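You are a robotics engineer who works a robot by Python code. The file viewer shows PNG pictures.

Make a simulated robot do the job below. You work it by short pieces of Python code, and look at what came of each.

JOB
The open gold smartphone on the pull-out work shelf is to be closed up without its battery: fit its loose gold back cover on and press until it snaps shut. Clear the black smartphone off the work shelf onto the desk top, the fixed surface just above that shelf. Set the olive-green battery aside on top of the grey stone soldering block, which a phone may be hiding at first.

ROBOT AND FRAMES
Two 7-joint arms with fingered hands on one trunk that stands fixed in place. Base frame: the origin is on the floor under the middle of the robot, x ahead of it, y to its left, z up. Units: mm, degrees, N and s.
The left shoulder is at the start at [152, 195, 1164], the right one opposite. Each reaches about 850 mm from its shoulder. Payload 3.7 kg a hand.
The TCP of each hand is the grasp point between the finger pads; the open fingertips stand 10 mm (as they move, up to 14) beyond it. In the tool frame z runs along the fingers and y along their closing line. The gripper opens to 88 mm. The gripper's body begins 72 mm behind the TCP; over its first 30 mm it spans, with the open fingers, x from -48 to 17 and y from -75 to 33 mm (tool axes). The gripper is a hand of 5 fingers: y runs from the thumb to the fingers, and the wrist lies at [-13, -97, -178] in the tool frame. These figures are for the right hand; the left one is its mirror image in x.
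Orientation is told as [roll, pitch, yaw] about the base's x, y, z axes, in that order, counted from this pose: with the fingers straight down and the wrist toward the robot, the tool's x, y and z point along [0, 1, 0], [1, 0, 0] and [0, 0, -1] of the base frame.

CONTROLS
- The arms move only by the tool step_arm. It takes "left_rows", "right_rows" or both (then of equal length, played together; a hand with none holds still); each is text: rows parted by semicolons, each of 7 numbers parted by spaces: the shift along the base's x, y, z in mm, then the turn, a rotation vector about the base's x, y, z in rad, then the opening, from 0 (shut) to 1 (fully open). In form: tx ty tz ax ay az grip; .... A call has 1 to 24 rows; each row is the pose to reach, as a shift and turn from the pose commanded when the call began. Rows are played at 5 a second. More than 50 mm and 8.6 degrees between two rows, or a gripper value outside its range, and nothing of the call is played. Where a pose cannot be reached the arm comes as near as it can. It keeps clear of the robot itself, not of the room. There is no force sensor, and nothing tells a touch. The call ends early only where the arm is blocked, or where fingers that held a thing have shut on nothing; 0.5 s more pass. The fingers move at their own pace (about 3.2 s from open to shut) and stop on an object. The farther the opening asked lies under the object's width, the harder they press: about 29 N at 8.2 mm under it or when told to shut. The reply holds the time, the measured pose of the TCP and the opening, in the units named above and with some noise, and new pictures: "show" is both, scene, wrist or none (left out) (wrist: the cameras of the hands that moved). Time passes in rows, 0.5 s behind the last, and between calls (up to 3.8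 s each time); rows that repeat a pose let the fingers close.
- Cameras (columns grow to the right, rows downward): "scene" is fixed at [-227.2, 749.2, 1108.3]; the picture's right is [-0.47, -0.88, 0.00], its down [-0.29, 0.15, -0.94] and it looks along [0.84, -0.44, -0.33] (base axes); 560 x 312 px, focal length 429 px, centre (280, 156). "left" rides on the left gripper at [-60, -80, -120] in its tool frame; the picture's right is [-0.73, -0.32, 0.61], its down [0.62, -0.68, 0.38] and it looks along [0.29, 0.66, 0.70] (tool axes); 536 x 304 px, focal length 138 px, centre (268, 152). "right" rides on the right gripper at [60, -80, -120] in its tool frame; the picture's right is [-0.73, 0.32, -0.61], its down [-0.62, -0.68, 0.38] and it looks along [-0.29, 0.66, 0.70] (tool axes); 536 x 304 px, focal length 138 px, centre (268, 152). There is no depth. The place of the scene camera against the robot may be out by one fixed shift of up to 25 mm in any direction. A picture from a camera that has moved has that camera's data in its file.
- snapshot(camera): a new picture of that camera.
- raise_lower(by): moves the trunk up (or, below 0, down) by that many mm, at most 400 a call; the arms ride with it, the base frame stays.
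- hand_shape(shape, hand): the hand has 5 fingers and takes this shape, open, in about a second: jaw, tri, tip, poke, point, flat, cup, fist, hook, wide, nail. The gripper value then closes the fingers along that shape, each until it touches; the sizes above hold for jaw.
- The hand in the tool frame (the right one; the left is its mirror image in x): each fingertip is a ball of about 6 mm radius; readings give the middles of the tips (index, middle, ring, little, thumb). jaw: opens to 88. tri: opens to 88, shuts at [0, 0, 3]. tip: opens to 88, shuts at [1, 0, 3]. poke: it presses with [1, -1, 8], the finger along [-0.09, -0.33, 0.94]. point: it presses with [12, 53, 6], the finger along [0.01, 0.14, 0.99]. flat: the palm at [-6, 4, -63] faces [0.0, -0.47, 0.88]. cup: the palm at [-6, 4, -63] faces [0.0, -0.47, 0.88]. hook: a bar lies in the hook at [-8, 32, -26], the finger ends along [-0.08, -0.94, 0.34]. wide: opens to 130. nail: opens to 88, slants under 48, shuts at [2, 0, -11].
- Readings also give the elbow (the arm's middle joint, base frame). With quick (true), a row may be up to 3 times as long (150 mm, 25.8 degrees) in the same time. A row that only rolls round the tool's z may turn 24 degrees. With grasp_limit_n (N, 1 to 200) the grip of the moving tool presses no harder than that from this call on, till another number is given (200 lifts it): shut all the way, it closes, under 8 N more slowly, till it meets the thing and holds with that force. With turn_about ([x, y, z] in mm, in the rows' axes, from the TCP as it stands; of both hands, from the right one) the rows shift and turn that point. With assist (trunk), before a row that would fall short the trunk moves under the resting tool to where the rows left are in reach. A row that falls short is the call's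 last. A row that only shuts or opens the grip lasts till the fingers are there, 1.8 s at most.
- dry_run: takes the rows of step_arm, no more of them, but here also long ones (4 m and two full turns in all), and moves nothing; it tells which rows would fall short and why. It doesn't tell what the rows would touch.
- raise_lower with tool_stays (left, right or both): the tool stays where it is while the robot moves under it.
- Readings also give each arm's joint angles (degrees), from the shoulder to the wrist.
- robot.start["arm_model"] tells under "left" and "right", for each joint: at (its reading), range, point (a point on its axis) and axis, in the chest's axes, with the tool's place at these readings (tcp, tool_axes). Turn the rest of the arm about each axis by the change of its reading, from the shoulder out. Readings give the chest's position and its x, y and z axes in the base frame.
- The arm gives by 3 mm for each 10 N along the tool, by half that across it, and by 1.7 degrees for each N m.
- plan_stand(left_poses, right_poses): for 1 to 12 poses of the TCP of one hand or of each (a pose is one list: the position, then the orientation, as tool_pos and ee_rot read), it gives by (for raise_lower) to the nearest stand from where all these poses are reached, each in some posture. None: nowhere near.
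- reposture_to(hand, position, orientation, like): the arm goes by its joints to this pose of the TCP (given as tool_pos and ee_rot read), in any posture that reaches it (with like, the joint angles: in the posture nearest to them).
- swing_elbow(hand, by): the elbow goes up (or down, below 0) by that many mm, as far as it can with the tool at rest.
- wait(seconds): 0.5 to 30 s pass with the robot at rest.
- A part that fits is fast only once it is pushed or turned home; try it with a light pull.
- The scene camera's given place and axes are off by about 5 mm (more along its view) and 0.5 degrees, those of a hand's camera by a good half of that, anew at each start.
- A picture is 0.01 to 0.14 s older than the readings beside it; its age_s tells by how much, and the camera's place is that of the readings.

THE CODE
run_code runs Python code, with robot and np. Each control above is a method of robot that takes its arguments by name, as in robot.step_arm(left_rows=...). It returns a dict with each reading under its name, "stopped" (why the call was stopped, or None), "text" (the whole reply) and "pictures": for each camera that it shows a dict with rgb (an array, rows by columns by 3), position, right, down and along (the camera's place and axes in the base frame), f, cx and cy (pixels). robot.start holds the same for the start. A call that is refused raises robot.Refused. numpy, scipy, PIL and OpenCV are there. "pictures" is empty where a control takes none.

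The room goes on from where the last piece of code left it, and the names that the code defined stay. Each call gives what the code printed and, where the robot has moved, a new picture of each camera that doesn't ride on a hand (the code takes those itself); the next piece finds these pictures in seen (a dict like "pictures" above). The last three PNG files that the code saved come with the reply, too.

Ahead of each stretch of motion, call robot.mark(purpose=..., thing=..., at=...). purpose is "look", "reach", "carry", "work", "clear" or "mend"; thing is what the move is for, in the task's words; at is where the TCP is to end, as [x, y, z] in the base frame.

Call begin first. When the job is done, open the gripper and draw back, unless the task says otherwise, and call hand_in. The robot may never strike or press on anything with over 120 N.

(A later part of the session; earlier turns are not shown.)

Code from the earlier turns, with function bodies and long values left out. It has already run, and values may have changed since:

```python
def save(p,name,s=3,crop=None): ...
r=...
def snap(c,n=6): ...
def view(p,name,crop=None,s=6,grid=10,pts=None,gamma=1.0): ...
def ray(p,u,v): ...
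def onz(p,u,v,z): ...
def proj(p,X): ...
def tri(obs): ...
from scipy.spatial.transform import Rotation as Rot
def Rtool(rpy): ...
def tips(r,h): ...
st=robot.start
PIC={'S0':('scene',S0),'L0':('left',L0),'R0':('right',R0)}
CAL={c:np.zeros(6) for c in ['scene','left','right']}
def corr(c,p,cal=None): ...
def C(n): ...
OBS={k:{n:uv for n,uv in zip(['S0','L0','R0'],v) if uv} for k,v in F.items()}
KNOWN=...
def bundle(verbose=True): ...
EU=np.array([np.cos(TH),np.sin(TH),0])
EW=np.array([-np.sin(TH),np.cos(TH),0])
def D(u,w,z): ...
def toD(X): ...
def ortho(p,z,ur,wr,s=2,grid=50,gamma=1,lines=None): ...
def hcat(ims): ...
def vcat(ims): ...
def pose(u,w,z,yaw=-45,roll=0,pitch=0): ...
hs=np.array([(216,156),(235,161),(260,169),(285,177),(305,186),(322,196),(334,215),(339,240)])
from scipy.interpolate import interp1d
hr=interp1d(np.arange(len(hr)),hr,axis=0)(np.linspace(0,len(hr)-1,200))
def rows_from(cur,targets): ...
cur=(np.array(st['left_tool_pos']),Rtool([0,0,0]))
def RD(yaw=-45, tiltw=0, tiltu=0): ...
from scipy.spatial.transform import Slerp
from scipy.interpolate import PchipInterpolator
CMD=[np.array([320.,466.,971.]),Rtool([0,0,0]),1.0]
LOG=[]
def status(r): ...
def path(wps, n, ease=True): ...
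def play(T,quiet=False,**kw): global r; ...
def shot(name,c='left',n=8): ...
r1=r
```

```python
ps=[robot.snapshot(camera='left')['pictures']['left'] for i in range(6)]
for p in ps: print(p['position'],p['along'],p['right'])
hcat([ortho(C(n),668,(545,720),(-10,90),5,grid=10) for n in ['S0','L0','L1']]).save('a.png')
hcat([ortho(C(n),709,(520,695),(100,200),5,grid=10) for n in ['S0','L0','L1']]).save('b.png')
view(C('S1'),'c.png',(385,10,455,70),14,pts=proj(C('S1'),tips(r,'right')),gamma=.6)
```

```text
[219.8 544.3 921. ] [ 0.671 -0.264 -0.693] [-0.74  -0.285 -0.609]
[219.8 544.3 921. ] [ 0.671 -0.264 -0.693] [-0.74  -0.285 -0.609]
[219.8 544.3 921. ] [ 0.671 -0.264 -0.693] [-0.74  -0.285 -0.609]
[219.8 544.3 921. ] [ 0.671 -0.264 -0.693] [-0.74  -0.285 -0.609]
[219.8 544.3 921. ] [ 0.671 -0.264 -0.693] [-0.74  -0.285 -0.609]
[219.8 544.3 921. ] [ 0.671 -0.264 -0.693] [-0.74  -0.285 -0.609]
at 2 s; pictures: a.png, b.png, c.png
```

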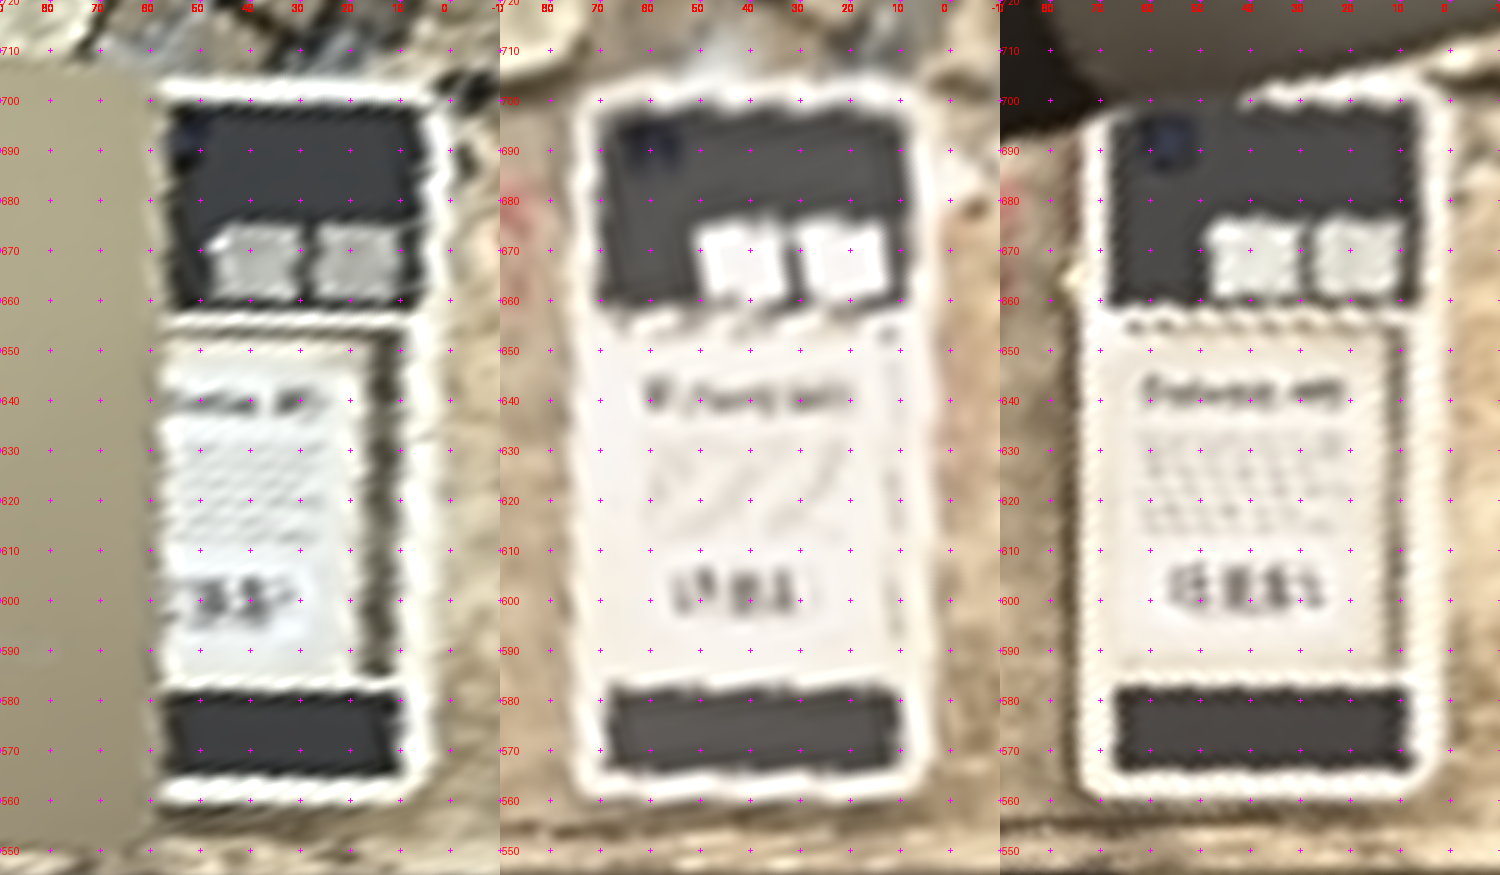

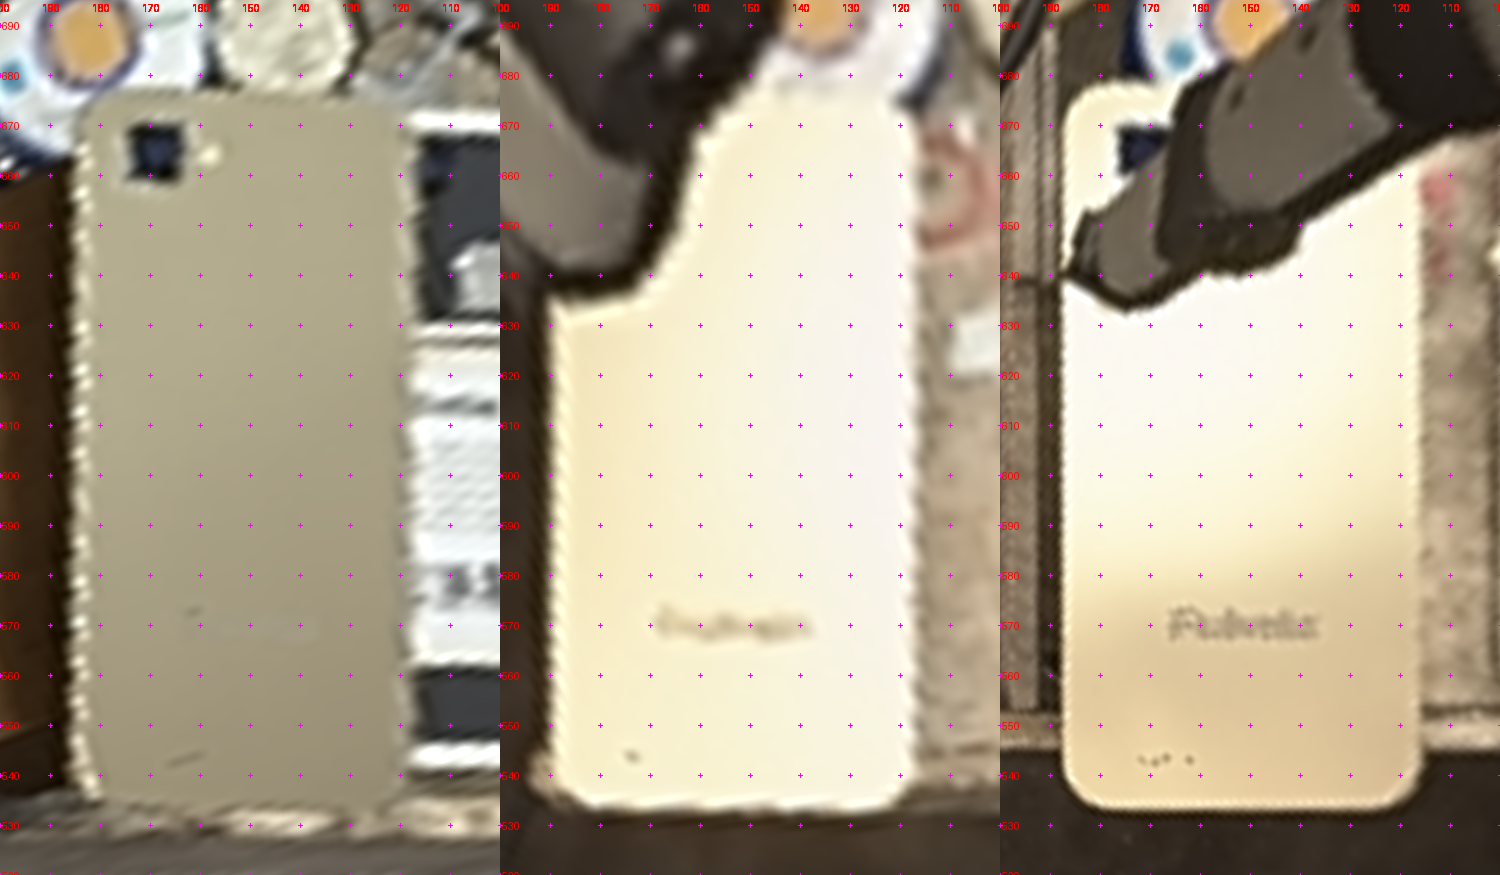

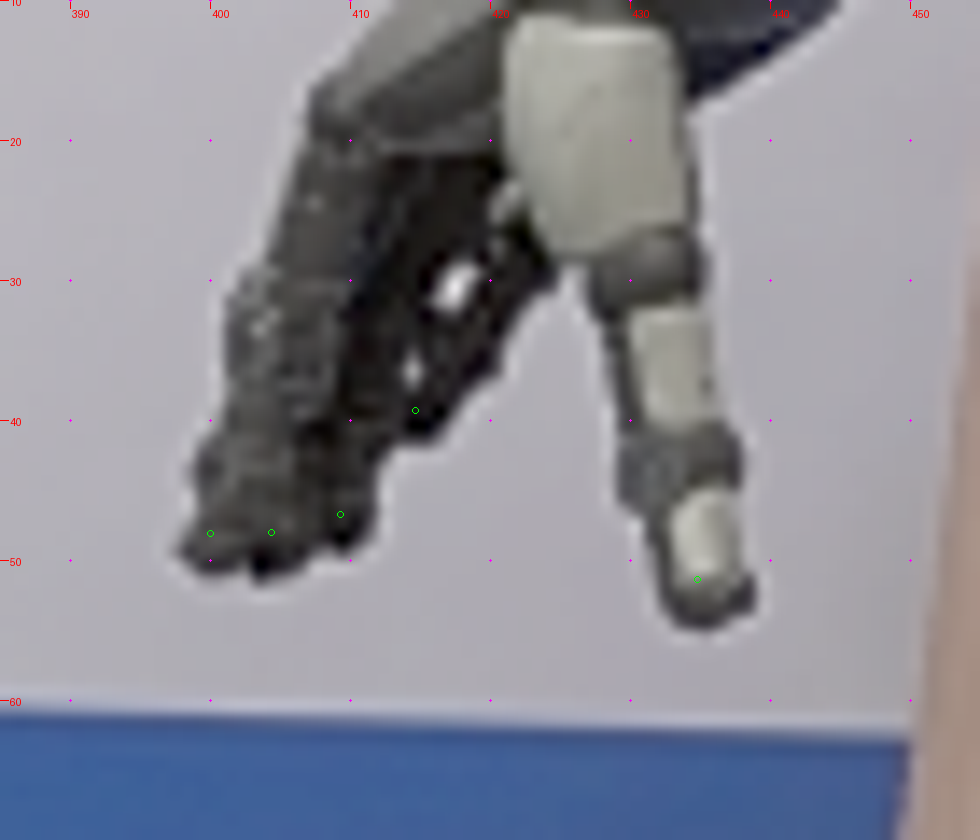

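```python
def addo(k,n,x,y,z,u1,w1,s):
    OBS.setdefault(k,{})[n]=tuple(proj(C(n),D(u1-y/s,w1-x/s,z)))
for k,v in {'sim1':[(257,262),(242,262),(253,260)],'sim2':[(356,262),(344,260),(358,258)],'npNR':[(402,779),(400,768),(412,771)],'npFR':[(397,690),(398,686),(410,686)],
 'npNL':[None,(108,768),(116,771)],'npFL':[None,(108,688),(115,688)],'fpFR':[(422,104),(406,110),(417,108)],'fpNR':[(423,312),(410,308),(420,307)],'fpNL':[None,(96,308),(108,307)]}.items():
    for n,q in zip(['S0','L0','L1'],v):
        if q: addo(k,n,*q,668,720,90,5)
for k in ['covNR','covNL','covFR','covdot','phNR','phFR']: OBS.pop(k)
for k,v in {'cNL':[(78,808),(50,812),(62,810)],'cNR':[(412,808),(416,810),(423,810)],'cFL':[(78,90),None,(62,85)],'cHole':[(127,124),None,(118,127)],'cLogo':[None,(233,627),(244,625)]}.items():
    for n,q in zip(['S0','L0','L1'],v):
        if q: addo(k,n,*q,709,695,200,5)
for k,q in {'batNL':(1025,827),'batNR':(1258,827),'batFL':(1025,563),'logo':(1402,467),'spool':(340,238)}.items(): addo(k,'L1',*q,668,780,220,4)
t1=tips(r1,'left');t1r=tips(r1,'right')
KNOWN+=[('S1',t1[0],(258,204.5),.7),('S1',t1[1],(250.2,203.6),.7),('S1',t1[4],(231.2,232.3),1),('S1',t1r[4],(435.4,52.2),.7),('S1',t1r[0],(400.3,48.7),.7),('S1',t1r[2],(409.3,47),.7),('S1',t1r[3],(414.7,39.4),.7)]
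PT=bundle(False);print(CAL)
for k in PT: print(k,toD(PT[k]).round(1),{n:(proj(C(n),PT[k])-uv).round(1).tolist() for n,uv in OBS[k].items()})
```

```text
{'scene': array([-2.731,  9.166, 10.491,  0.032, -0.23 ,  0.222]), 'left': array([ 0.323,  0.804,  4.925,  0.05 ,  0.044, -0.214]), 'right': array([-0.421, -0.408, -2.934, -0.049, -0.253, -0.09 ])}
batNL [572.9 -41.9 664.3] {'S0': [-0.1, 0.0], 'L0': [-0.0, 0.1], 'R0': [0.0, 0.1], 'L1': [-0.1, -0.2]}
batNR [573.  -97.4 665.1] {'S0': [-0.2, -0.2], 'L0': [0.1, -0.5], 'R0': [-0.1, 0.2], 'L1': [0.2, 0.4]}
batFL [639.2 -41.3 664.4] {'S0': [-0.1, 0.2], 'L0': [-0.1, -0.2], 'R0': [-0.0, -0.1], 'L1': [0.2, -0.3]}
chip [678.2 -36.  661.7] {'S0': [-0.1, -0.2], 'L0': [0.2, 0.3], 'R0': [0.0, 0.0]}
lid [ 793.9 -104.4  779.1] {'S0': [0.1, -0.0], 'L0': [-0.2, 0.4], 'R0': [0.1, -0.0]}
sw [ 809.  -176.   819.7] {'S0': [-0.1, -0.1], 'L0': [0.2, 0.0], 'R0': [-0.0, 0.1]}
flash [746.5 -91.5 691.5] {'L0': [-0.6, -0.2], 'R0': [-0.1, 0.3]}
logo [ 652.2 -102.   688.7] {'S0': [-0.2, -0.0], 'L0': [0.0, -0.0], 'R0': [-0.0, 0.1], 'L1': [0.1, -0.1]}
pcbNR [765.9 -57.2 737. ] {'S0': [0.1, 0.2], 'L0': [0.2, -0.1], 'R0': [0.0, -0.3]}
redtip [ 562.2 -165.8  666.2] {'S0': [-0.1, 0.1], 'L0': [0.4, -0.1], 'R0': [-0.0, -0.3]}
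blueblob [745.4   6.6 736.2] {'S0': [0.1, 0.1], 'L0': [-0.3, -0.0]}
spool [714.2 137.2 676.3] {'S0': [0.0, 0.1], 'L0': [-0.1, 0.2], 'L1': [-0.1, -0.2]}
shelfNR [ 551.7 -359.7  665.5] {'S0': [1.4, -0.0], 'L0': [-1.1, 0.1], 'R0': [0.0, -0.0]}
sim1 [665.5  41.4 671.8] {'S0': [-0.0, 0.0], 'L0': [0.0, 0.1], 'L1': [-0.0, -0.1]}
sim2 [666.   20.7 671.3] {'S0': [-0.1, -0.1], 'L0': [0.1, -0.0], 'L1': [0.1, 0.0]}
npNR [564.7   9.  669.8] {'S0': [-0.3, -0.1], 'L0': [0.4, -0.1], 'L1': [0.1, 0.1]}
npFR [582.    9.5 669.5] {'S0': [-0.0, -0.1], 'L0': [0.1, -0.1], 'L1': [0.1, 0.2]}
npNL [565.2  67.9 670.5] {'L0': [0.2, 0.1], 'L1': [-0.2, 0.0]}
npFL [581.6  67.7 669.8] {'L0': [0.1, 0.0], 'L1': [-0.1, 0.0]}
fpFR [696.3   8.8 671.7] {'S0': [0.2, 0.1], 'L0': [-0.1, 0.0], 'L1': [-0.3, 0.0]}
fpNR [656.1   8.  671.5] {'S0': [-0.2, 0.0], 'L0': [0.1, 0.1], 'L1': [0.0, -0.2]}
fpNL [656.5  70.1 671.5] {'L0': [0.1, 0.0], 'L1': [-0.0, 0.0]}
cNL [532.3 188.3 713.8] {'S0': [-0.2, 0.1], 'L0': [-0.3, -0.2], 'L1': [0.3, -0.3]}
cNR [532.8 116.  710.1] {'S0': [0.5, -0.1], 'L0': [-0.1, -0.0], 'L1': [-0.1, 0.3]}
cFL [673.7 188.3 714.2] {'S0': [-0.2, -0.1], 'L1': [0.2, -0.1]}
cHole [667.3 176.9 712.6] {'S0': [0.2, 0.1], 'L1': [-0.2, 0.1]}
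cLogo [568.9 152.2 712.3] {'L0': [-0.1, -0.1], 'L1': [0.1, -0.0]}
at 2 s; pictures: none, as the robot has not moved
```

```python
play(path([(D(600,152,742),RD(),0.95)],3))
shot('L2');shot('S2','scene');r2=r
view(C('L2'),'a.png',(200,60,440,304),5,grid=20,pts=proj(C('L2'),tips(r,'left')))
hcat([ortho(C(n),712,(520,695),(100,200),5,grid=10) for n in ['S0','L1','L2']]).save('b.png')
hcat([ortho(C(n),670.5,(545,720),(-10,90),5,grid=10) for n in ['S0','L1','L2']]).save('c.png')
```

```text
t 3.3 stopped None tcpD [601.6 150.9 742.7] cmdD [600. 152. 742.] rot [0.1, -0.4, -45.1] w 83.2
 tips tool [[-4.8, 47.4, 2.6], [8.9, 48.5, 2.6], [22.1, 49.1, -0.1], [36.4, 46.0, -14.8], [-0.5, -48.0, 1.7]]
 tips D [[596.7, 103.5, 740.4], [610.4, 102.4, 740.5], [623.6, 101.8, 743.2], [637.9, 104.9, 757.9], [601.2, 198.9, 740.7]]
 q [-24.7, 44.0, 42.9, 90.9, 96.2, -72.6, -83.4] elbow [6.8, 439.5, 989.5] R elbowD [ 137. -533. 1169.] chest [133.1, 1.0, 1170.0]
at 3 s; pictures: scene, a.png, b.png, c.png
```

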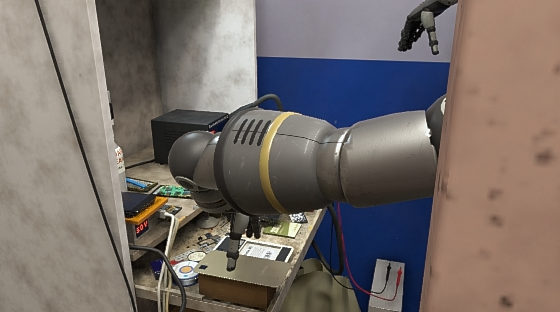

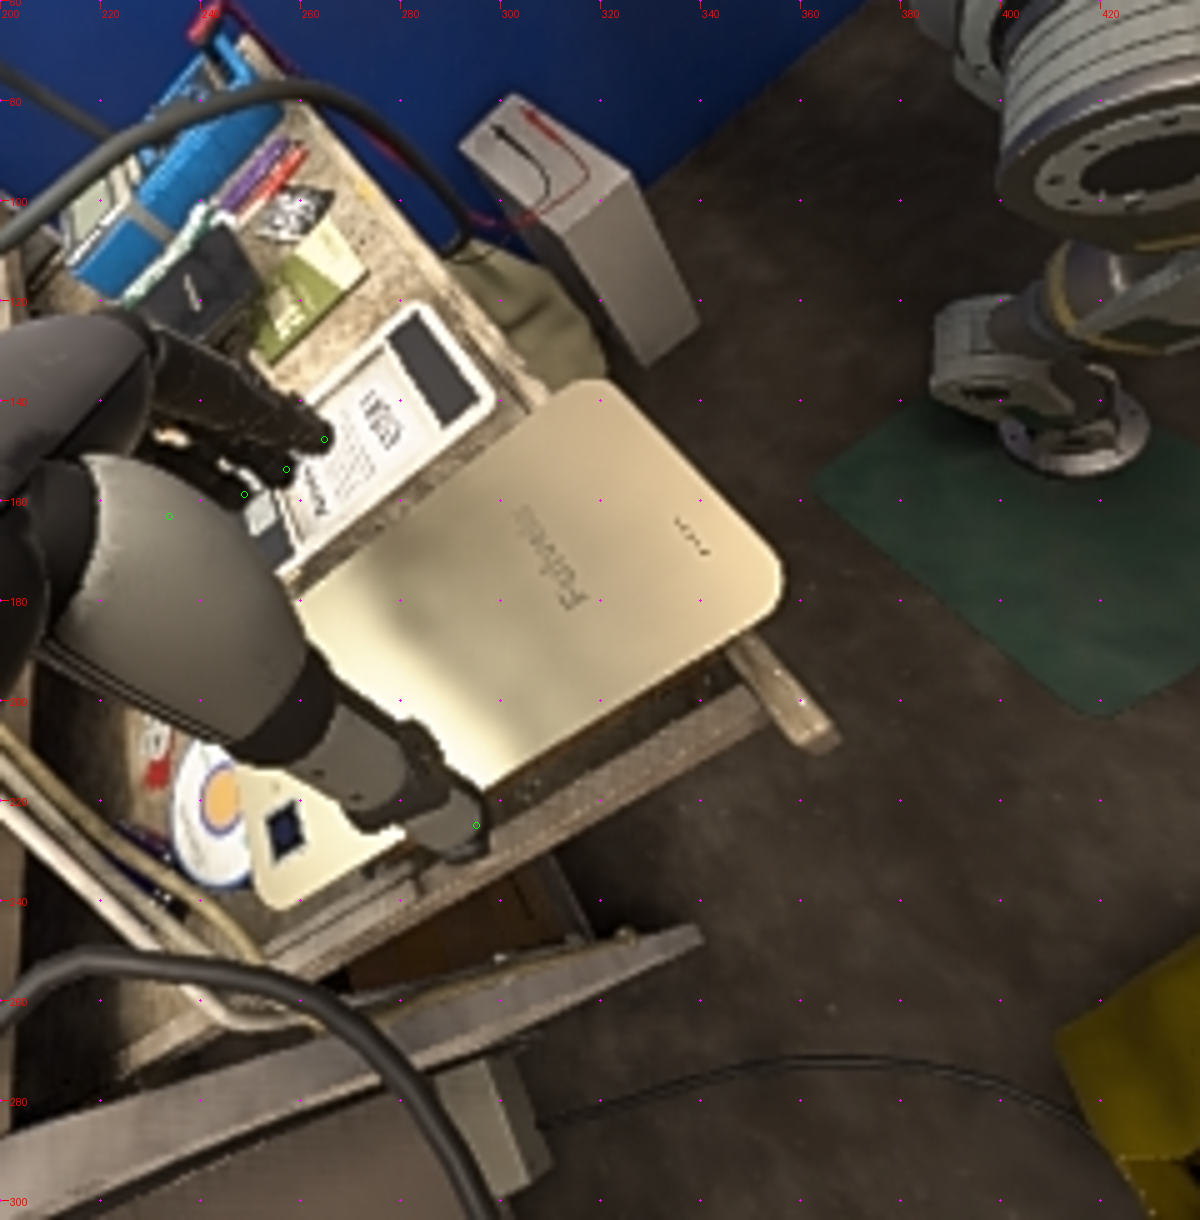

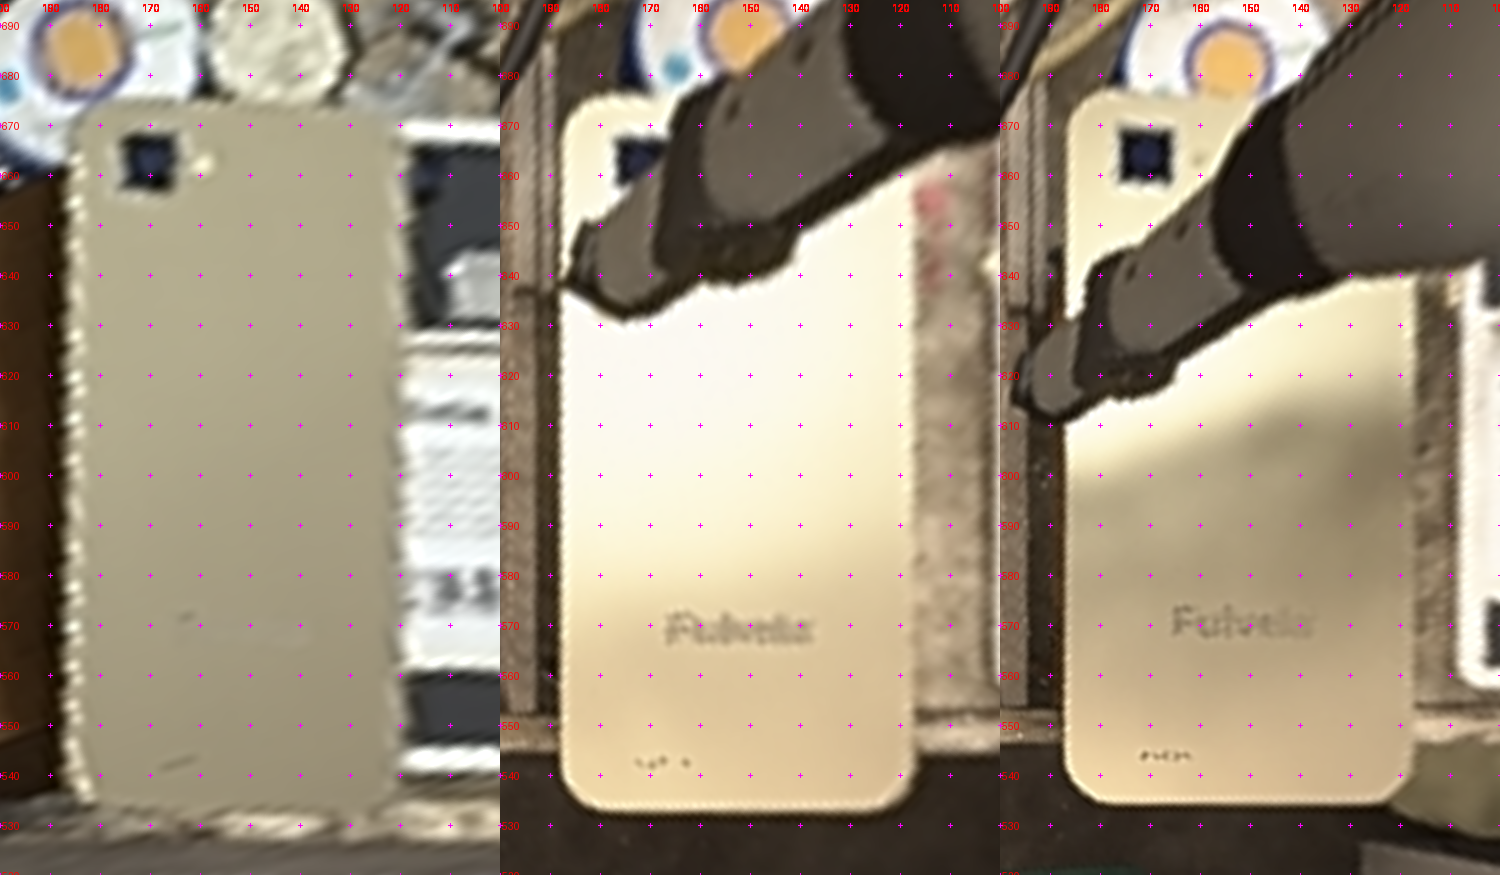

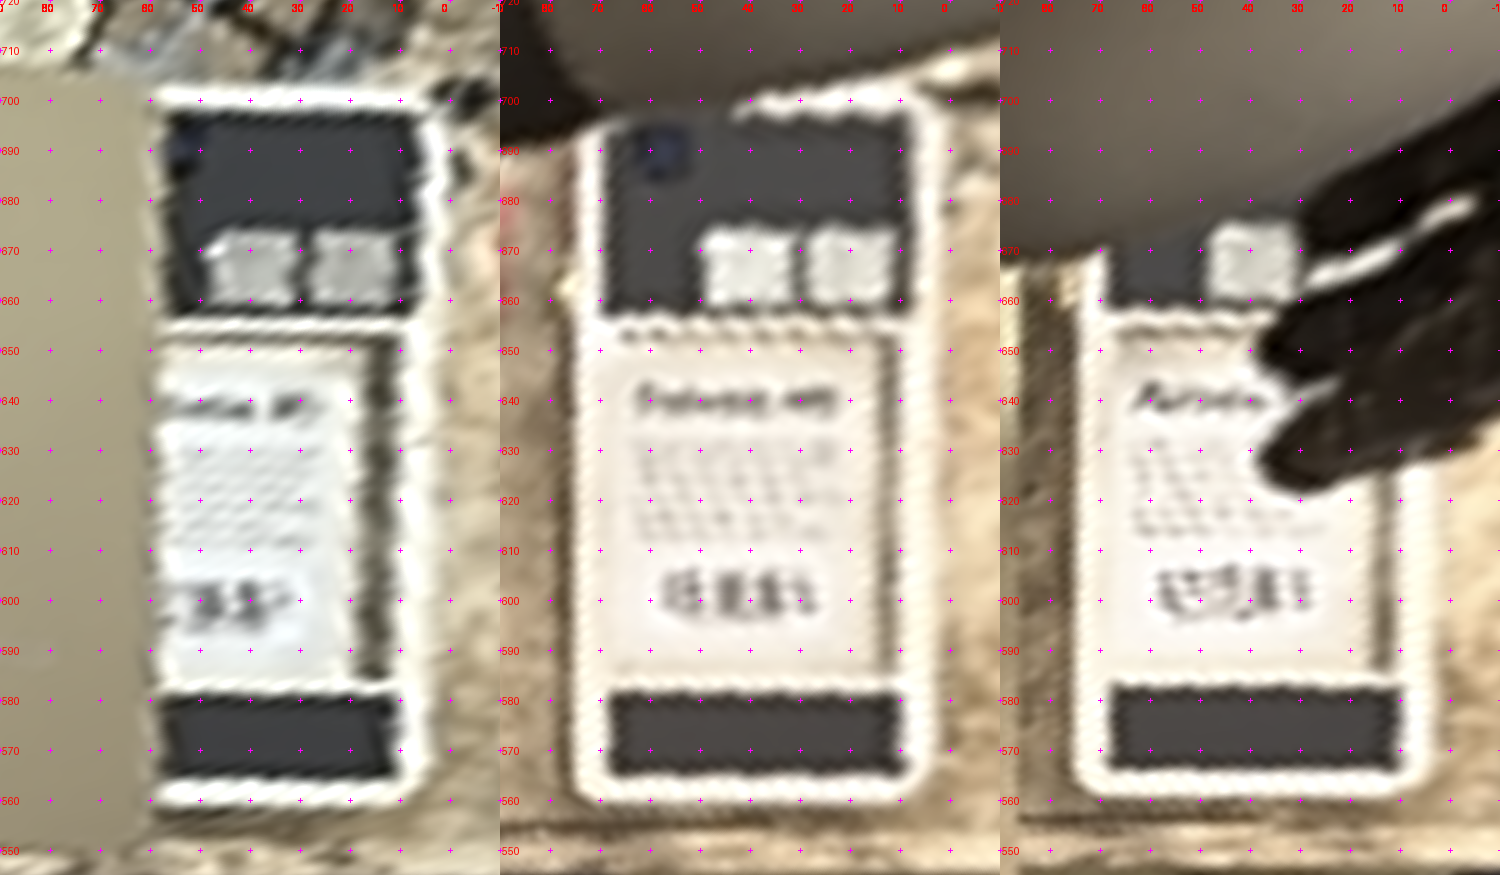

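```python
G=D(599.5,152.3,711.8)
play(path([(G,RD(),0.95)],3)+[(G,RD(),0.70)]*2,grasp_limit_n=8)
shot('L3');shot('S3','scene');r3=r
view(C('L3'),'a.png',(200,80,380,260),6,grid=20,pts=proj(C('L3'),tips(r,'left')))
hcat([ortho(C(n),712,(520,695),(100,200),5,grid=10) for n in ['S3','L2','L3']]).save('b.png')
view(C('S3'),'c.png',(180,215,310,312),10,pts=proj(C('S3'),tips(r,'left')),gamma=.7)
```

```text
t 5.6 stopped None tcpD [599.  151.4 712.7] cmdD [599.5 152.3 711.8] rot [0.1, -0.3, -45.1] w 68.5
 tips tool [[-6.4, 40.2, 4.0], [9.3, 40.5, 2.8], [23.4, 39.2, 0.8], [35.9, 36.5, -10.6], [-1.5, -39.1, 3.6]]
 tips D [[592.5, 111.2, 708.9], [608.2, 110.9, 710.1], [622.3, 112.1, 712.1], [634.8, 114.9, 723.6], [597.6, 190.5, 708.9]]
 q [-21.5, 43.1, 38.9, 86.4, 95.2, -70.9, -87.1] elbow [15.0, 439.0, 975.3] R elbowD [ 137. -533. 1169.] chest [133.1, 1.0, 1170.0]
at 6 s; pictures: scene, a.png, b.png, c.png
```

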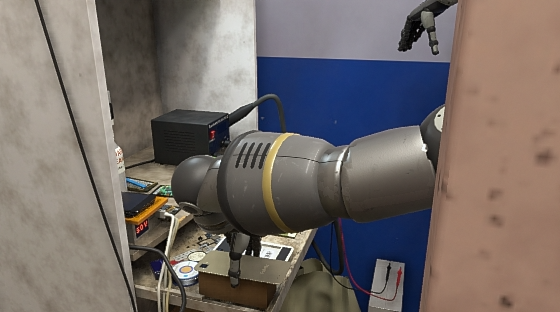

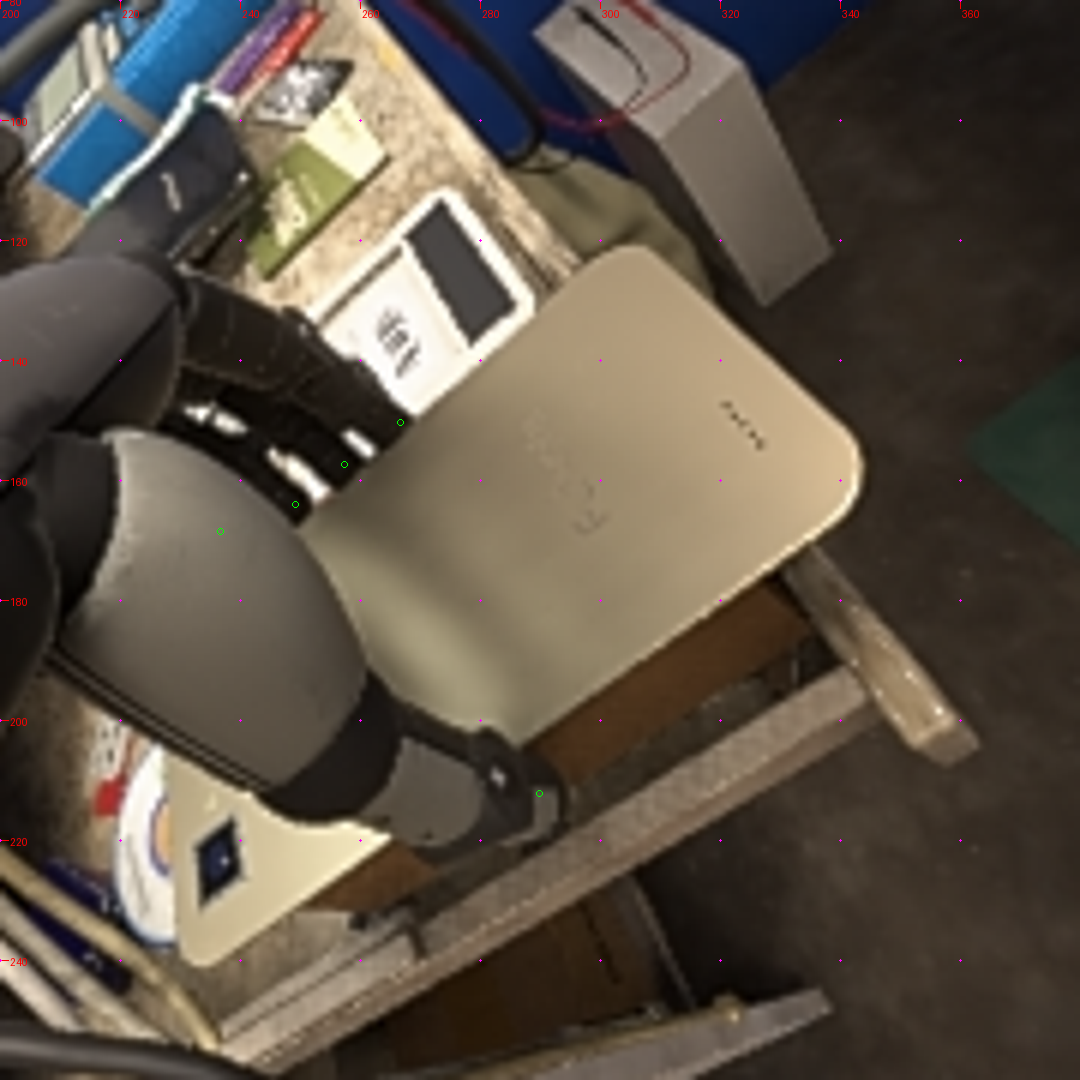

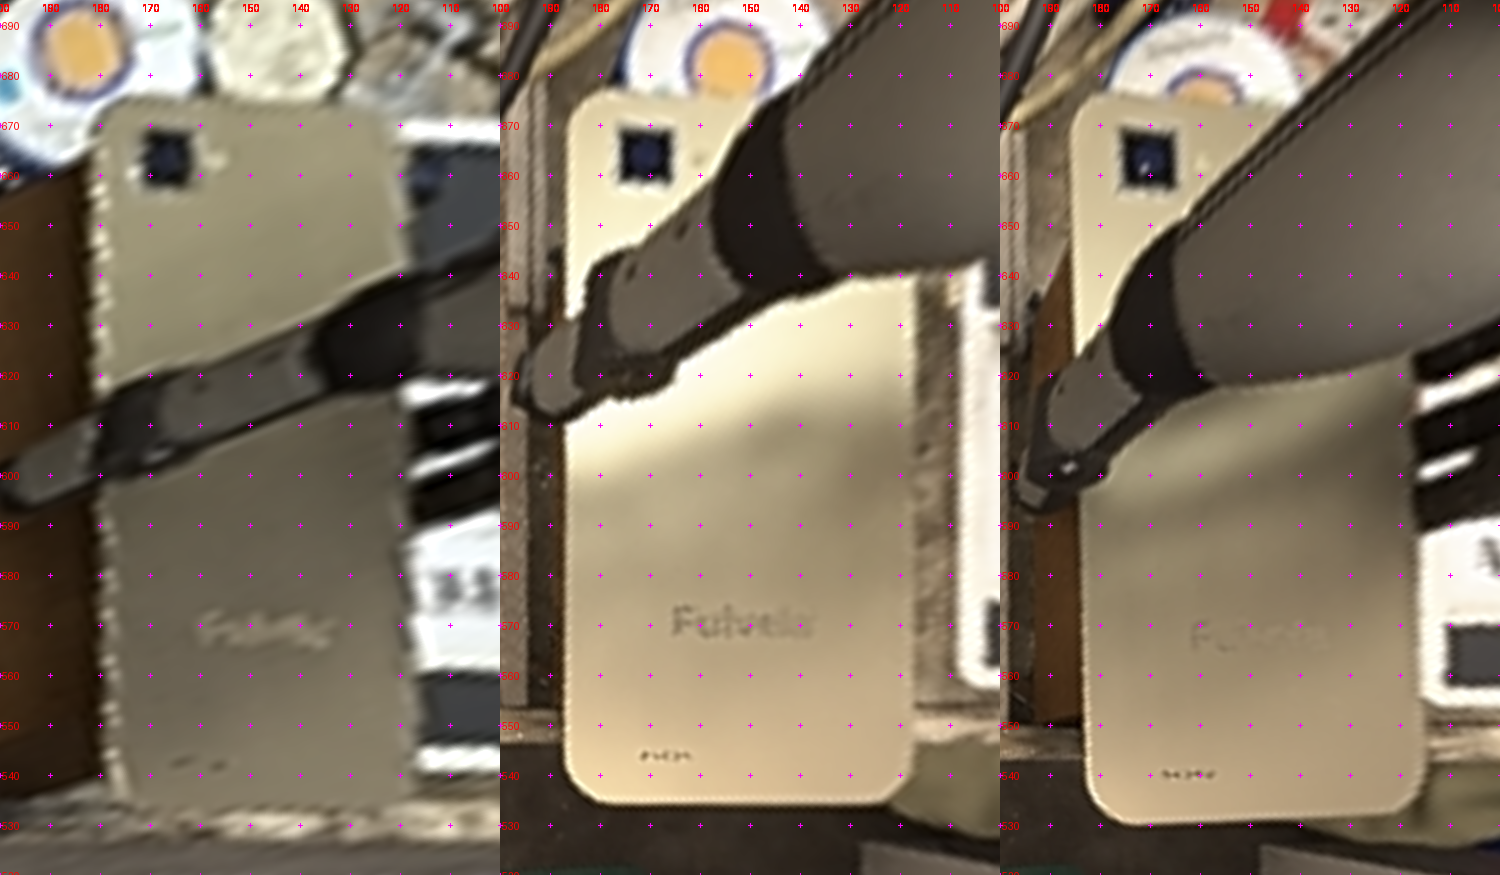

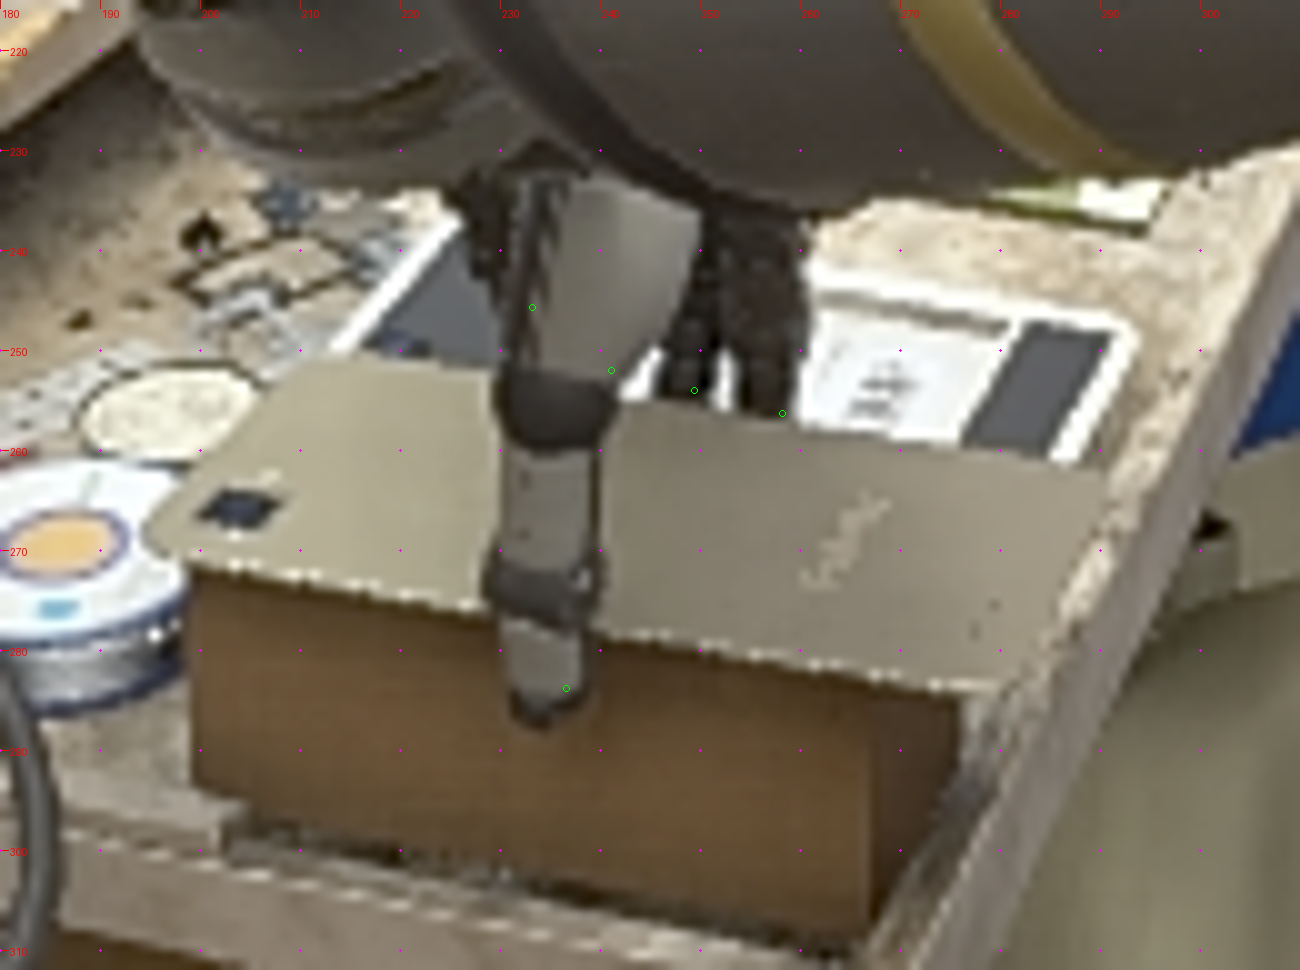

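```python
robot.mark(purpose='carry',thing='gold back cover',at=D(627,39.5,672).round(0).tolist())
play(path([(D(599.5,152,735),RD(),.7),(D(607,120,745),RD(),.7),(D(622,60,738),RD(-45.5),.7),(D(627,40.5,715),RD(-45.7),.7),(D(627,40.5,697),RD(-45.7),.7)],12))
shot('L4');shot('S4','scene');r4=r
view(C('L4'),'a.png',(200,80,380,260),6,grid=20,pts=proj(C('L4'),tips(r,'left')))
hcat([ortho(C('L4'),z,(545,720),(-10,90),5,grid=10) for z in [670.5,698]]).save('b.png')
view(C('S4'),'c.png',(180,190,310,290),10,pts=proj(C('S4'),tips(r,'left')),gamma=.7)
```

```text
t 6.9 stopped stopped in row 5 (left hand): the held thing left the tool; the commanded pose is now the measured one tcpD [608.3 119.8 745. ] cmdD [627.   40.5 697. ] rot [0.1, -0.1, -45.1] w 59.3
 tips tool [[-5.4, 35.7, 4.7], [9.0, 35.9, 3.0], [22.8, 38.0, -0.9], [35.8, 35.5, -10.1], [-1.1, -33.9, 2.8]]
 tips D [[602.8, 84.1, 740.4], [617.2, 83.9, 742.1], [631.0, 81.7, 746.0], [644.0, 84.2, 755.2], [607.2, 153.7, 742.1]]
 q [-22.0, 45.1, 39.7, 93.5, 94.0, -70.8, -78.4] elbow [21.8, 442.6, 983.6] R elbowD [ 137. -533. 1169.] chest [133.5, 1.0, 1169.9]
time_s: 6.9
left_tool_pos: [345.4, 514.8, 745.0]
left_ee_rot: [0.1, -0.1, -45.1]
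left_width: 59.3
left_shape: jaw
left_fingertips: [[-5.4, 35.7, 4.7], [9.0, 35.9, 3.0], [22.8, 38.0, -0.9], [35.8, 35.5, -10.1], [-1.1, -33.9, 2.8]]
left_joint angles: [-22.0, 45.1, 39.7, 93.5, 94.0, -70.8, -78.4]
left_elbow: [21.8, 442.6, 983.6]
right_tool_pos: [497.4, 31.0, 1007.1]
right_ee_rot: [0.0, 0.0, 0.0]
right_width: 87.9
right_shape: jaw
right_fingertips: [[5.1, 49.8, 2.0], [-8.8, 50.5, 2.6], [-23.4, 50.2, 0.3], [-35.8, 47.9, -16.1], [0.3, -50.0, 1.4]]
right_joint angles: [110.1, 20.3, -85.8, 129.6, -123.0, 104.2, -76.2]
right_elbow: [473.8, -280.5, 1169.0]
left joints allow a turn about the tool's z of: [130.0, -330.0]
trunk travel left (down, up): [-186.0, 230.0]
chest position: [133.5, 1.0, 1169.9]
chest axes: [[0.9395, 0.0001, -0.3426], [-0.0001, 1.0, 0.0], [0.3426, 0.0001, 0.9395]]
stopped in row 5 (left hand): the held thing left the tool; the commanded pose is now the measured one
at 7 s; pictures: scene, a.png, b.png, c.png
```

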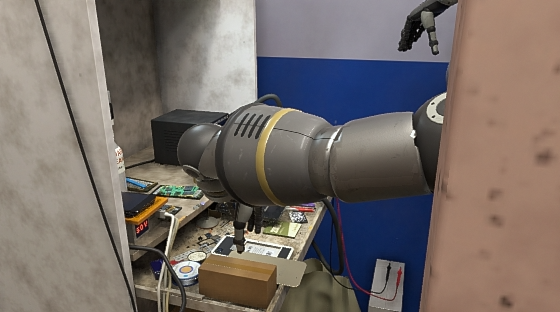

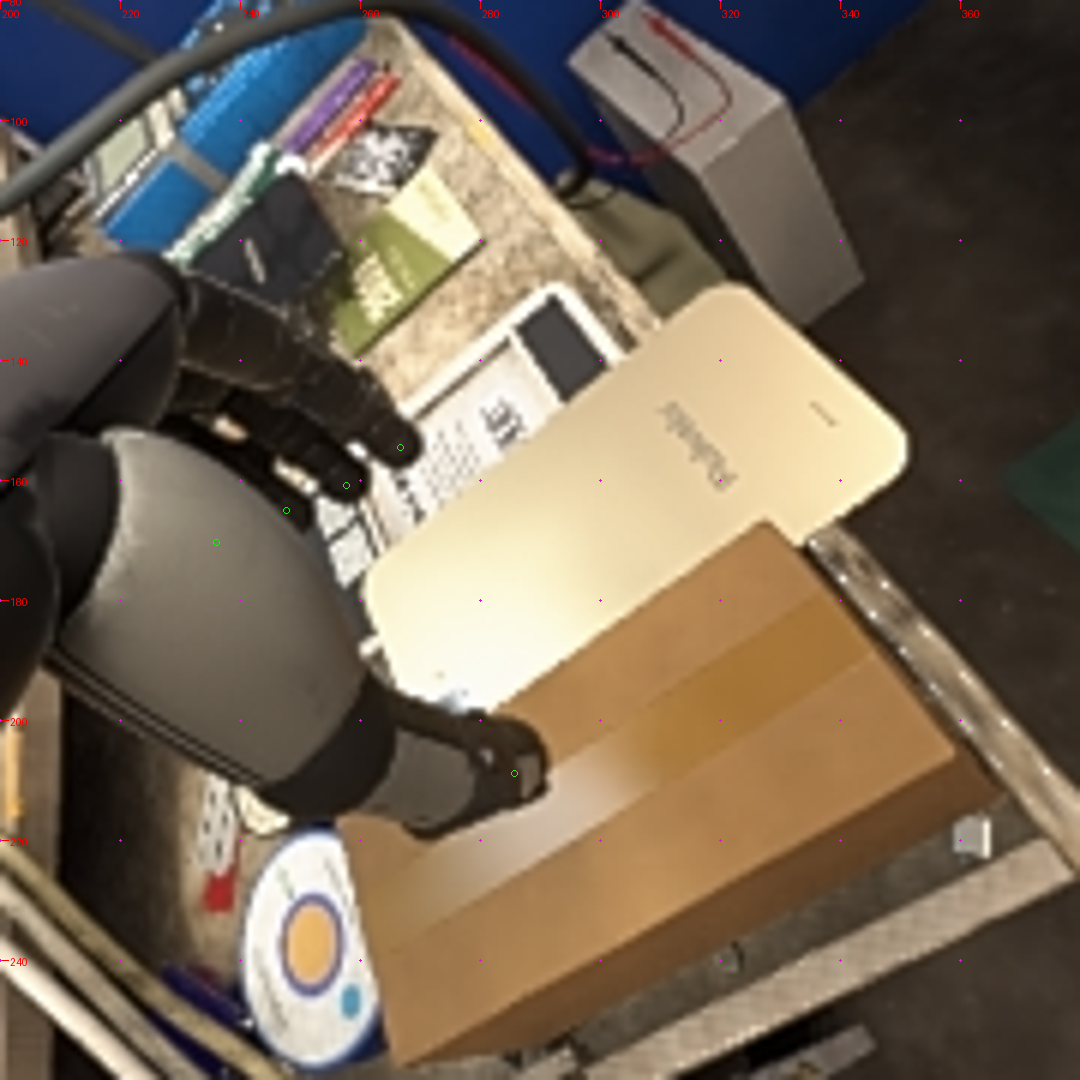

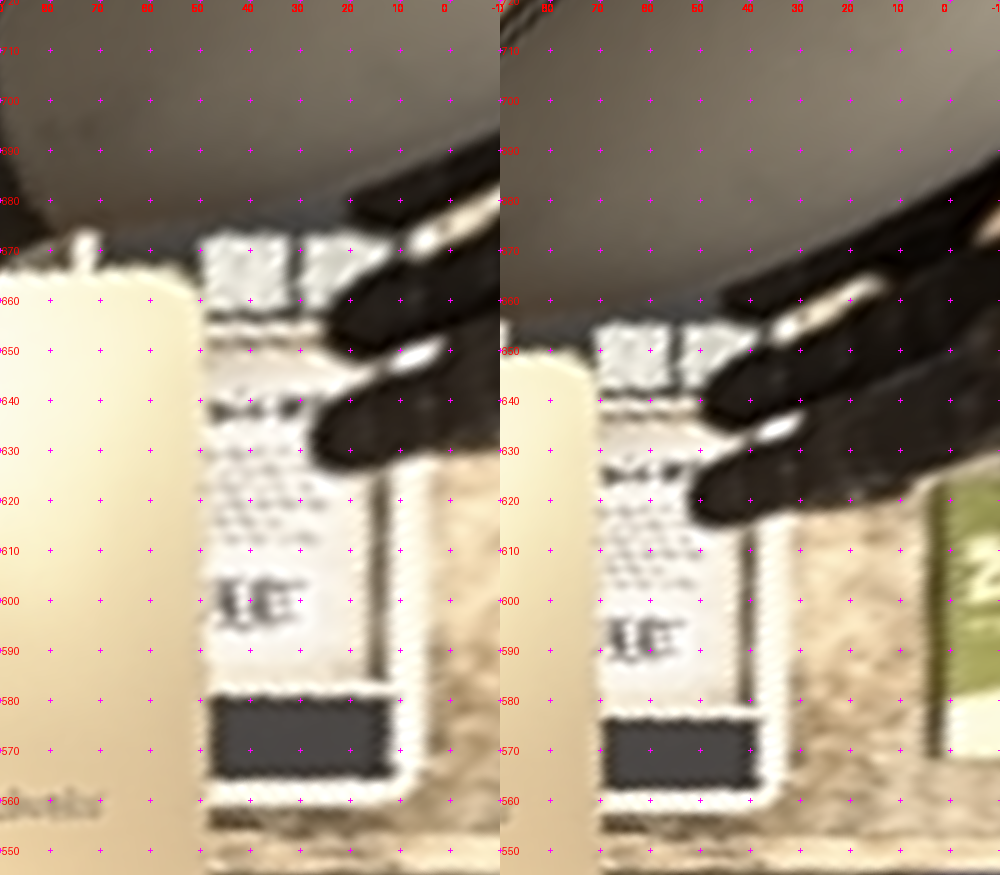

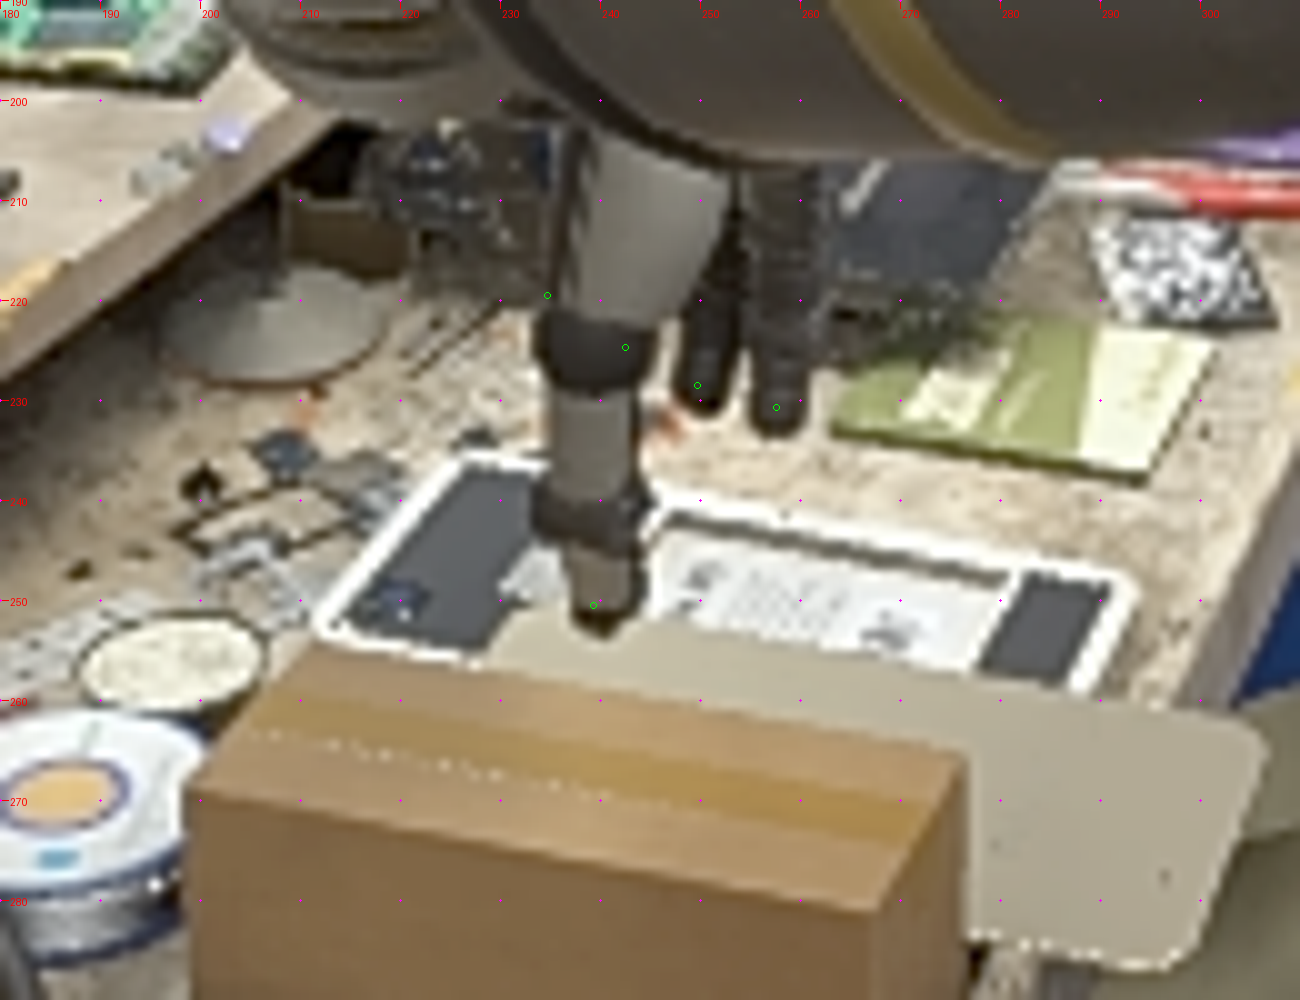

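```python
def sync(r,g=None):
    CMD[0]=np.array(r['left_tool_pos']);CMD[1]=Rtool(r['left_ee_rot'])
    if g is not None: CMD[2]=g
sync(r4,.7)
hcat([ortho(C(n),671,(505,720),(-10,140),4.5,grid=10) for n in ['S4','L4']]).save('a.png')
hcat([ortho(C(n),710,(530,700),(100,200),5,grid=10) for n in ['S4','L4']]).save('b.png')
view(C('S4'),'c.png',(240,240,320,312),16,gamma=.8)
```

```text
at 7 s; pictures: a.png, b.png, c.png
```

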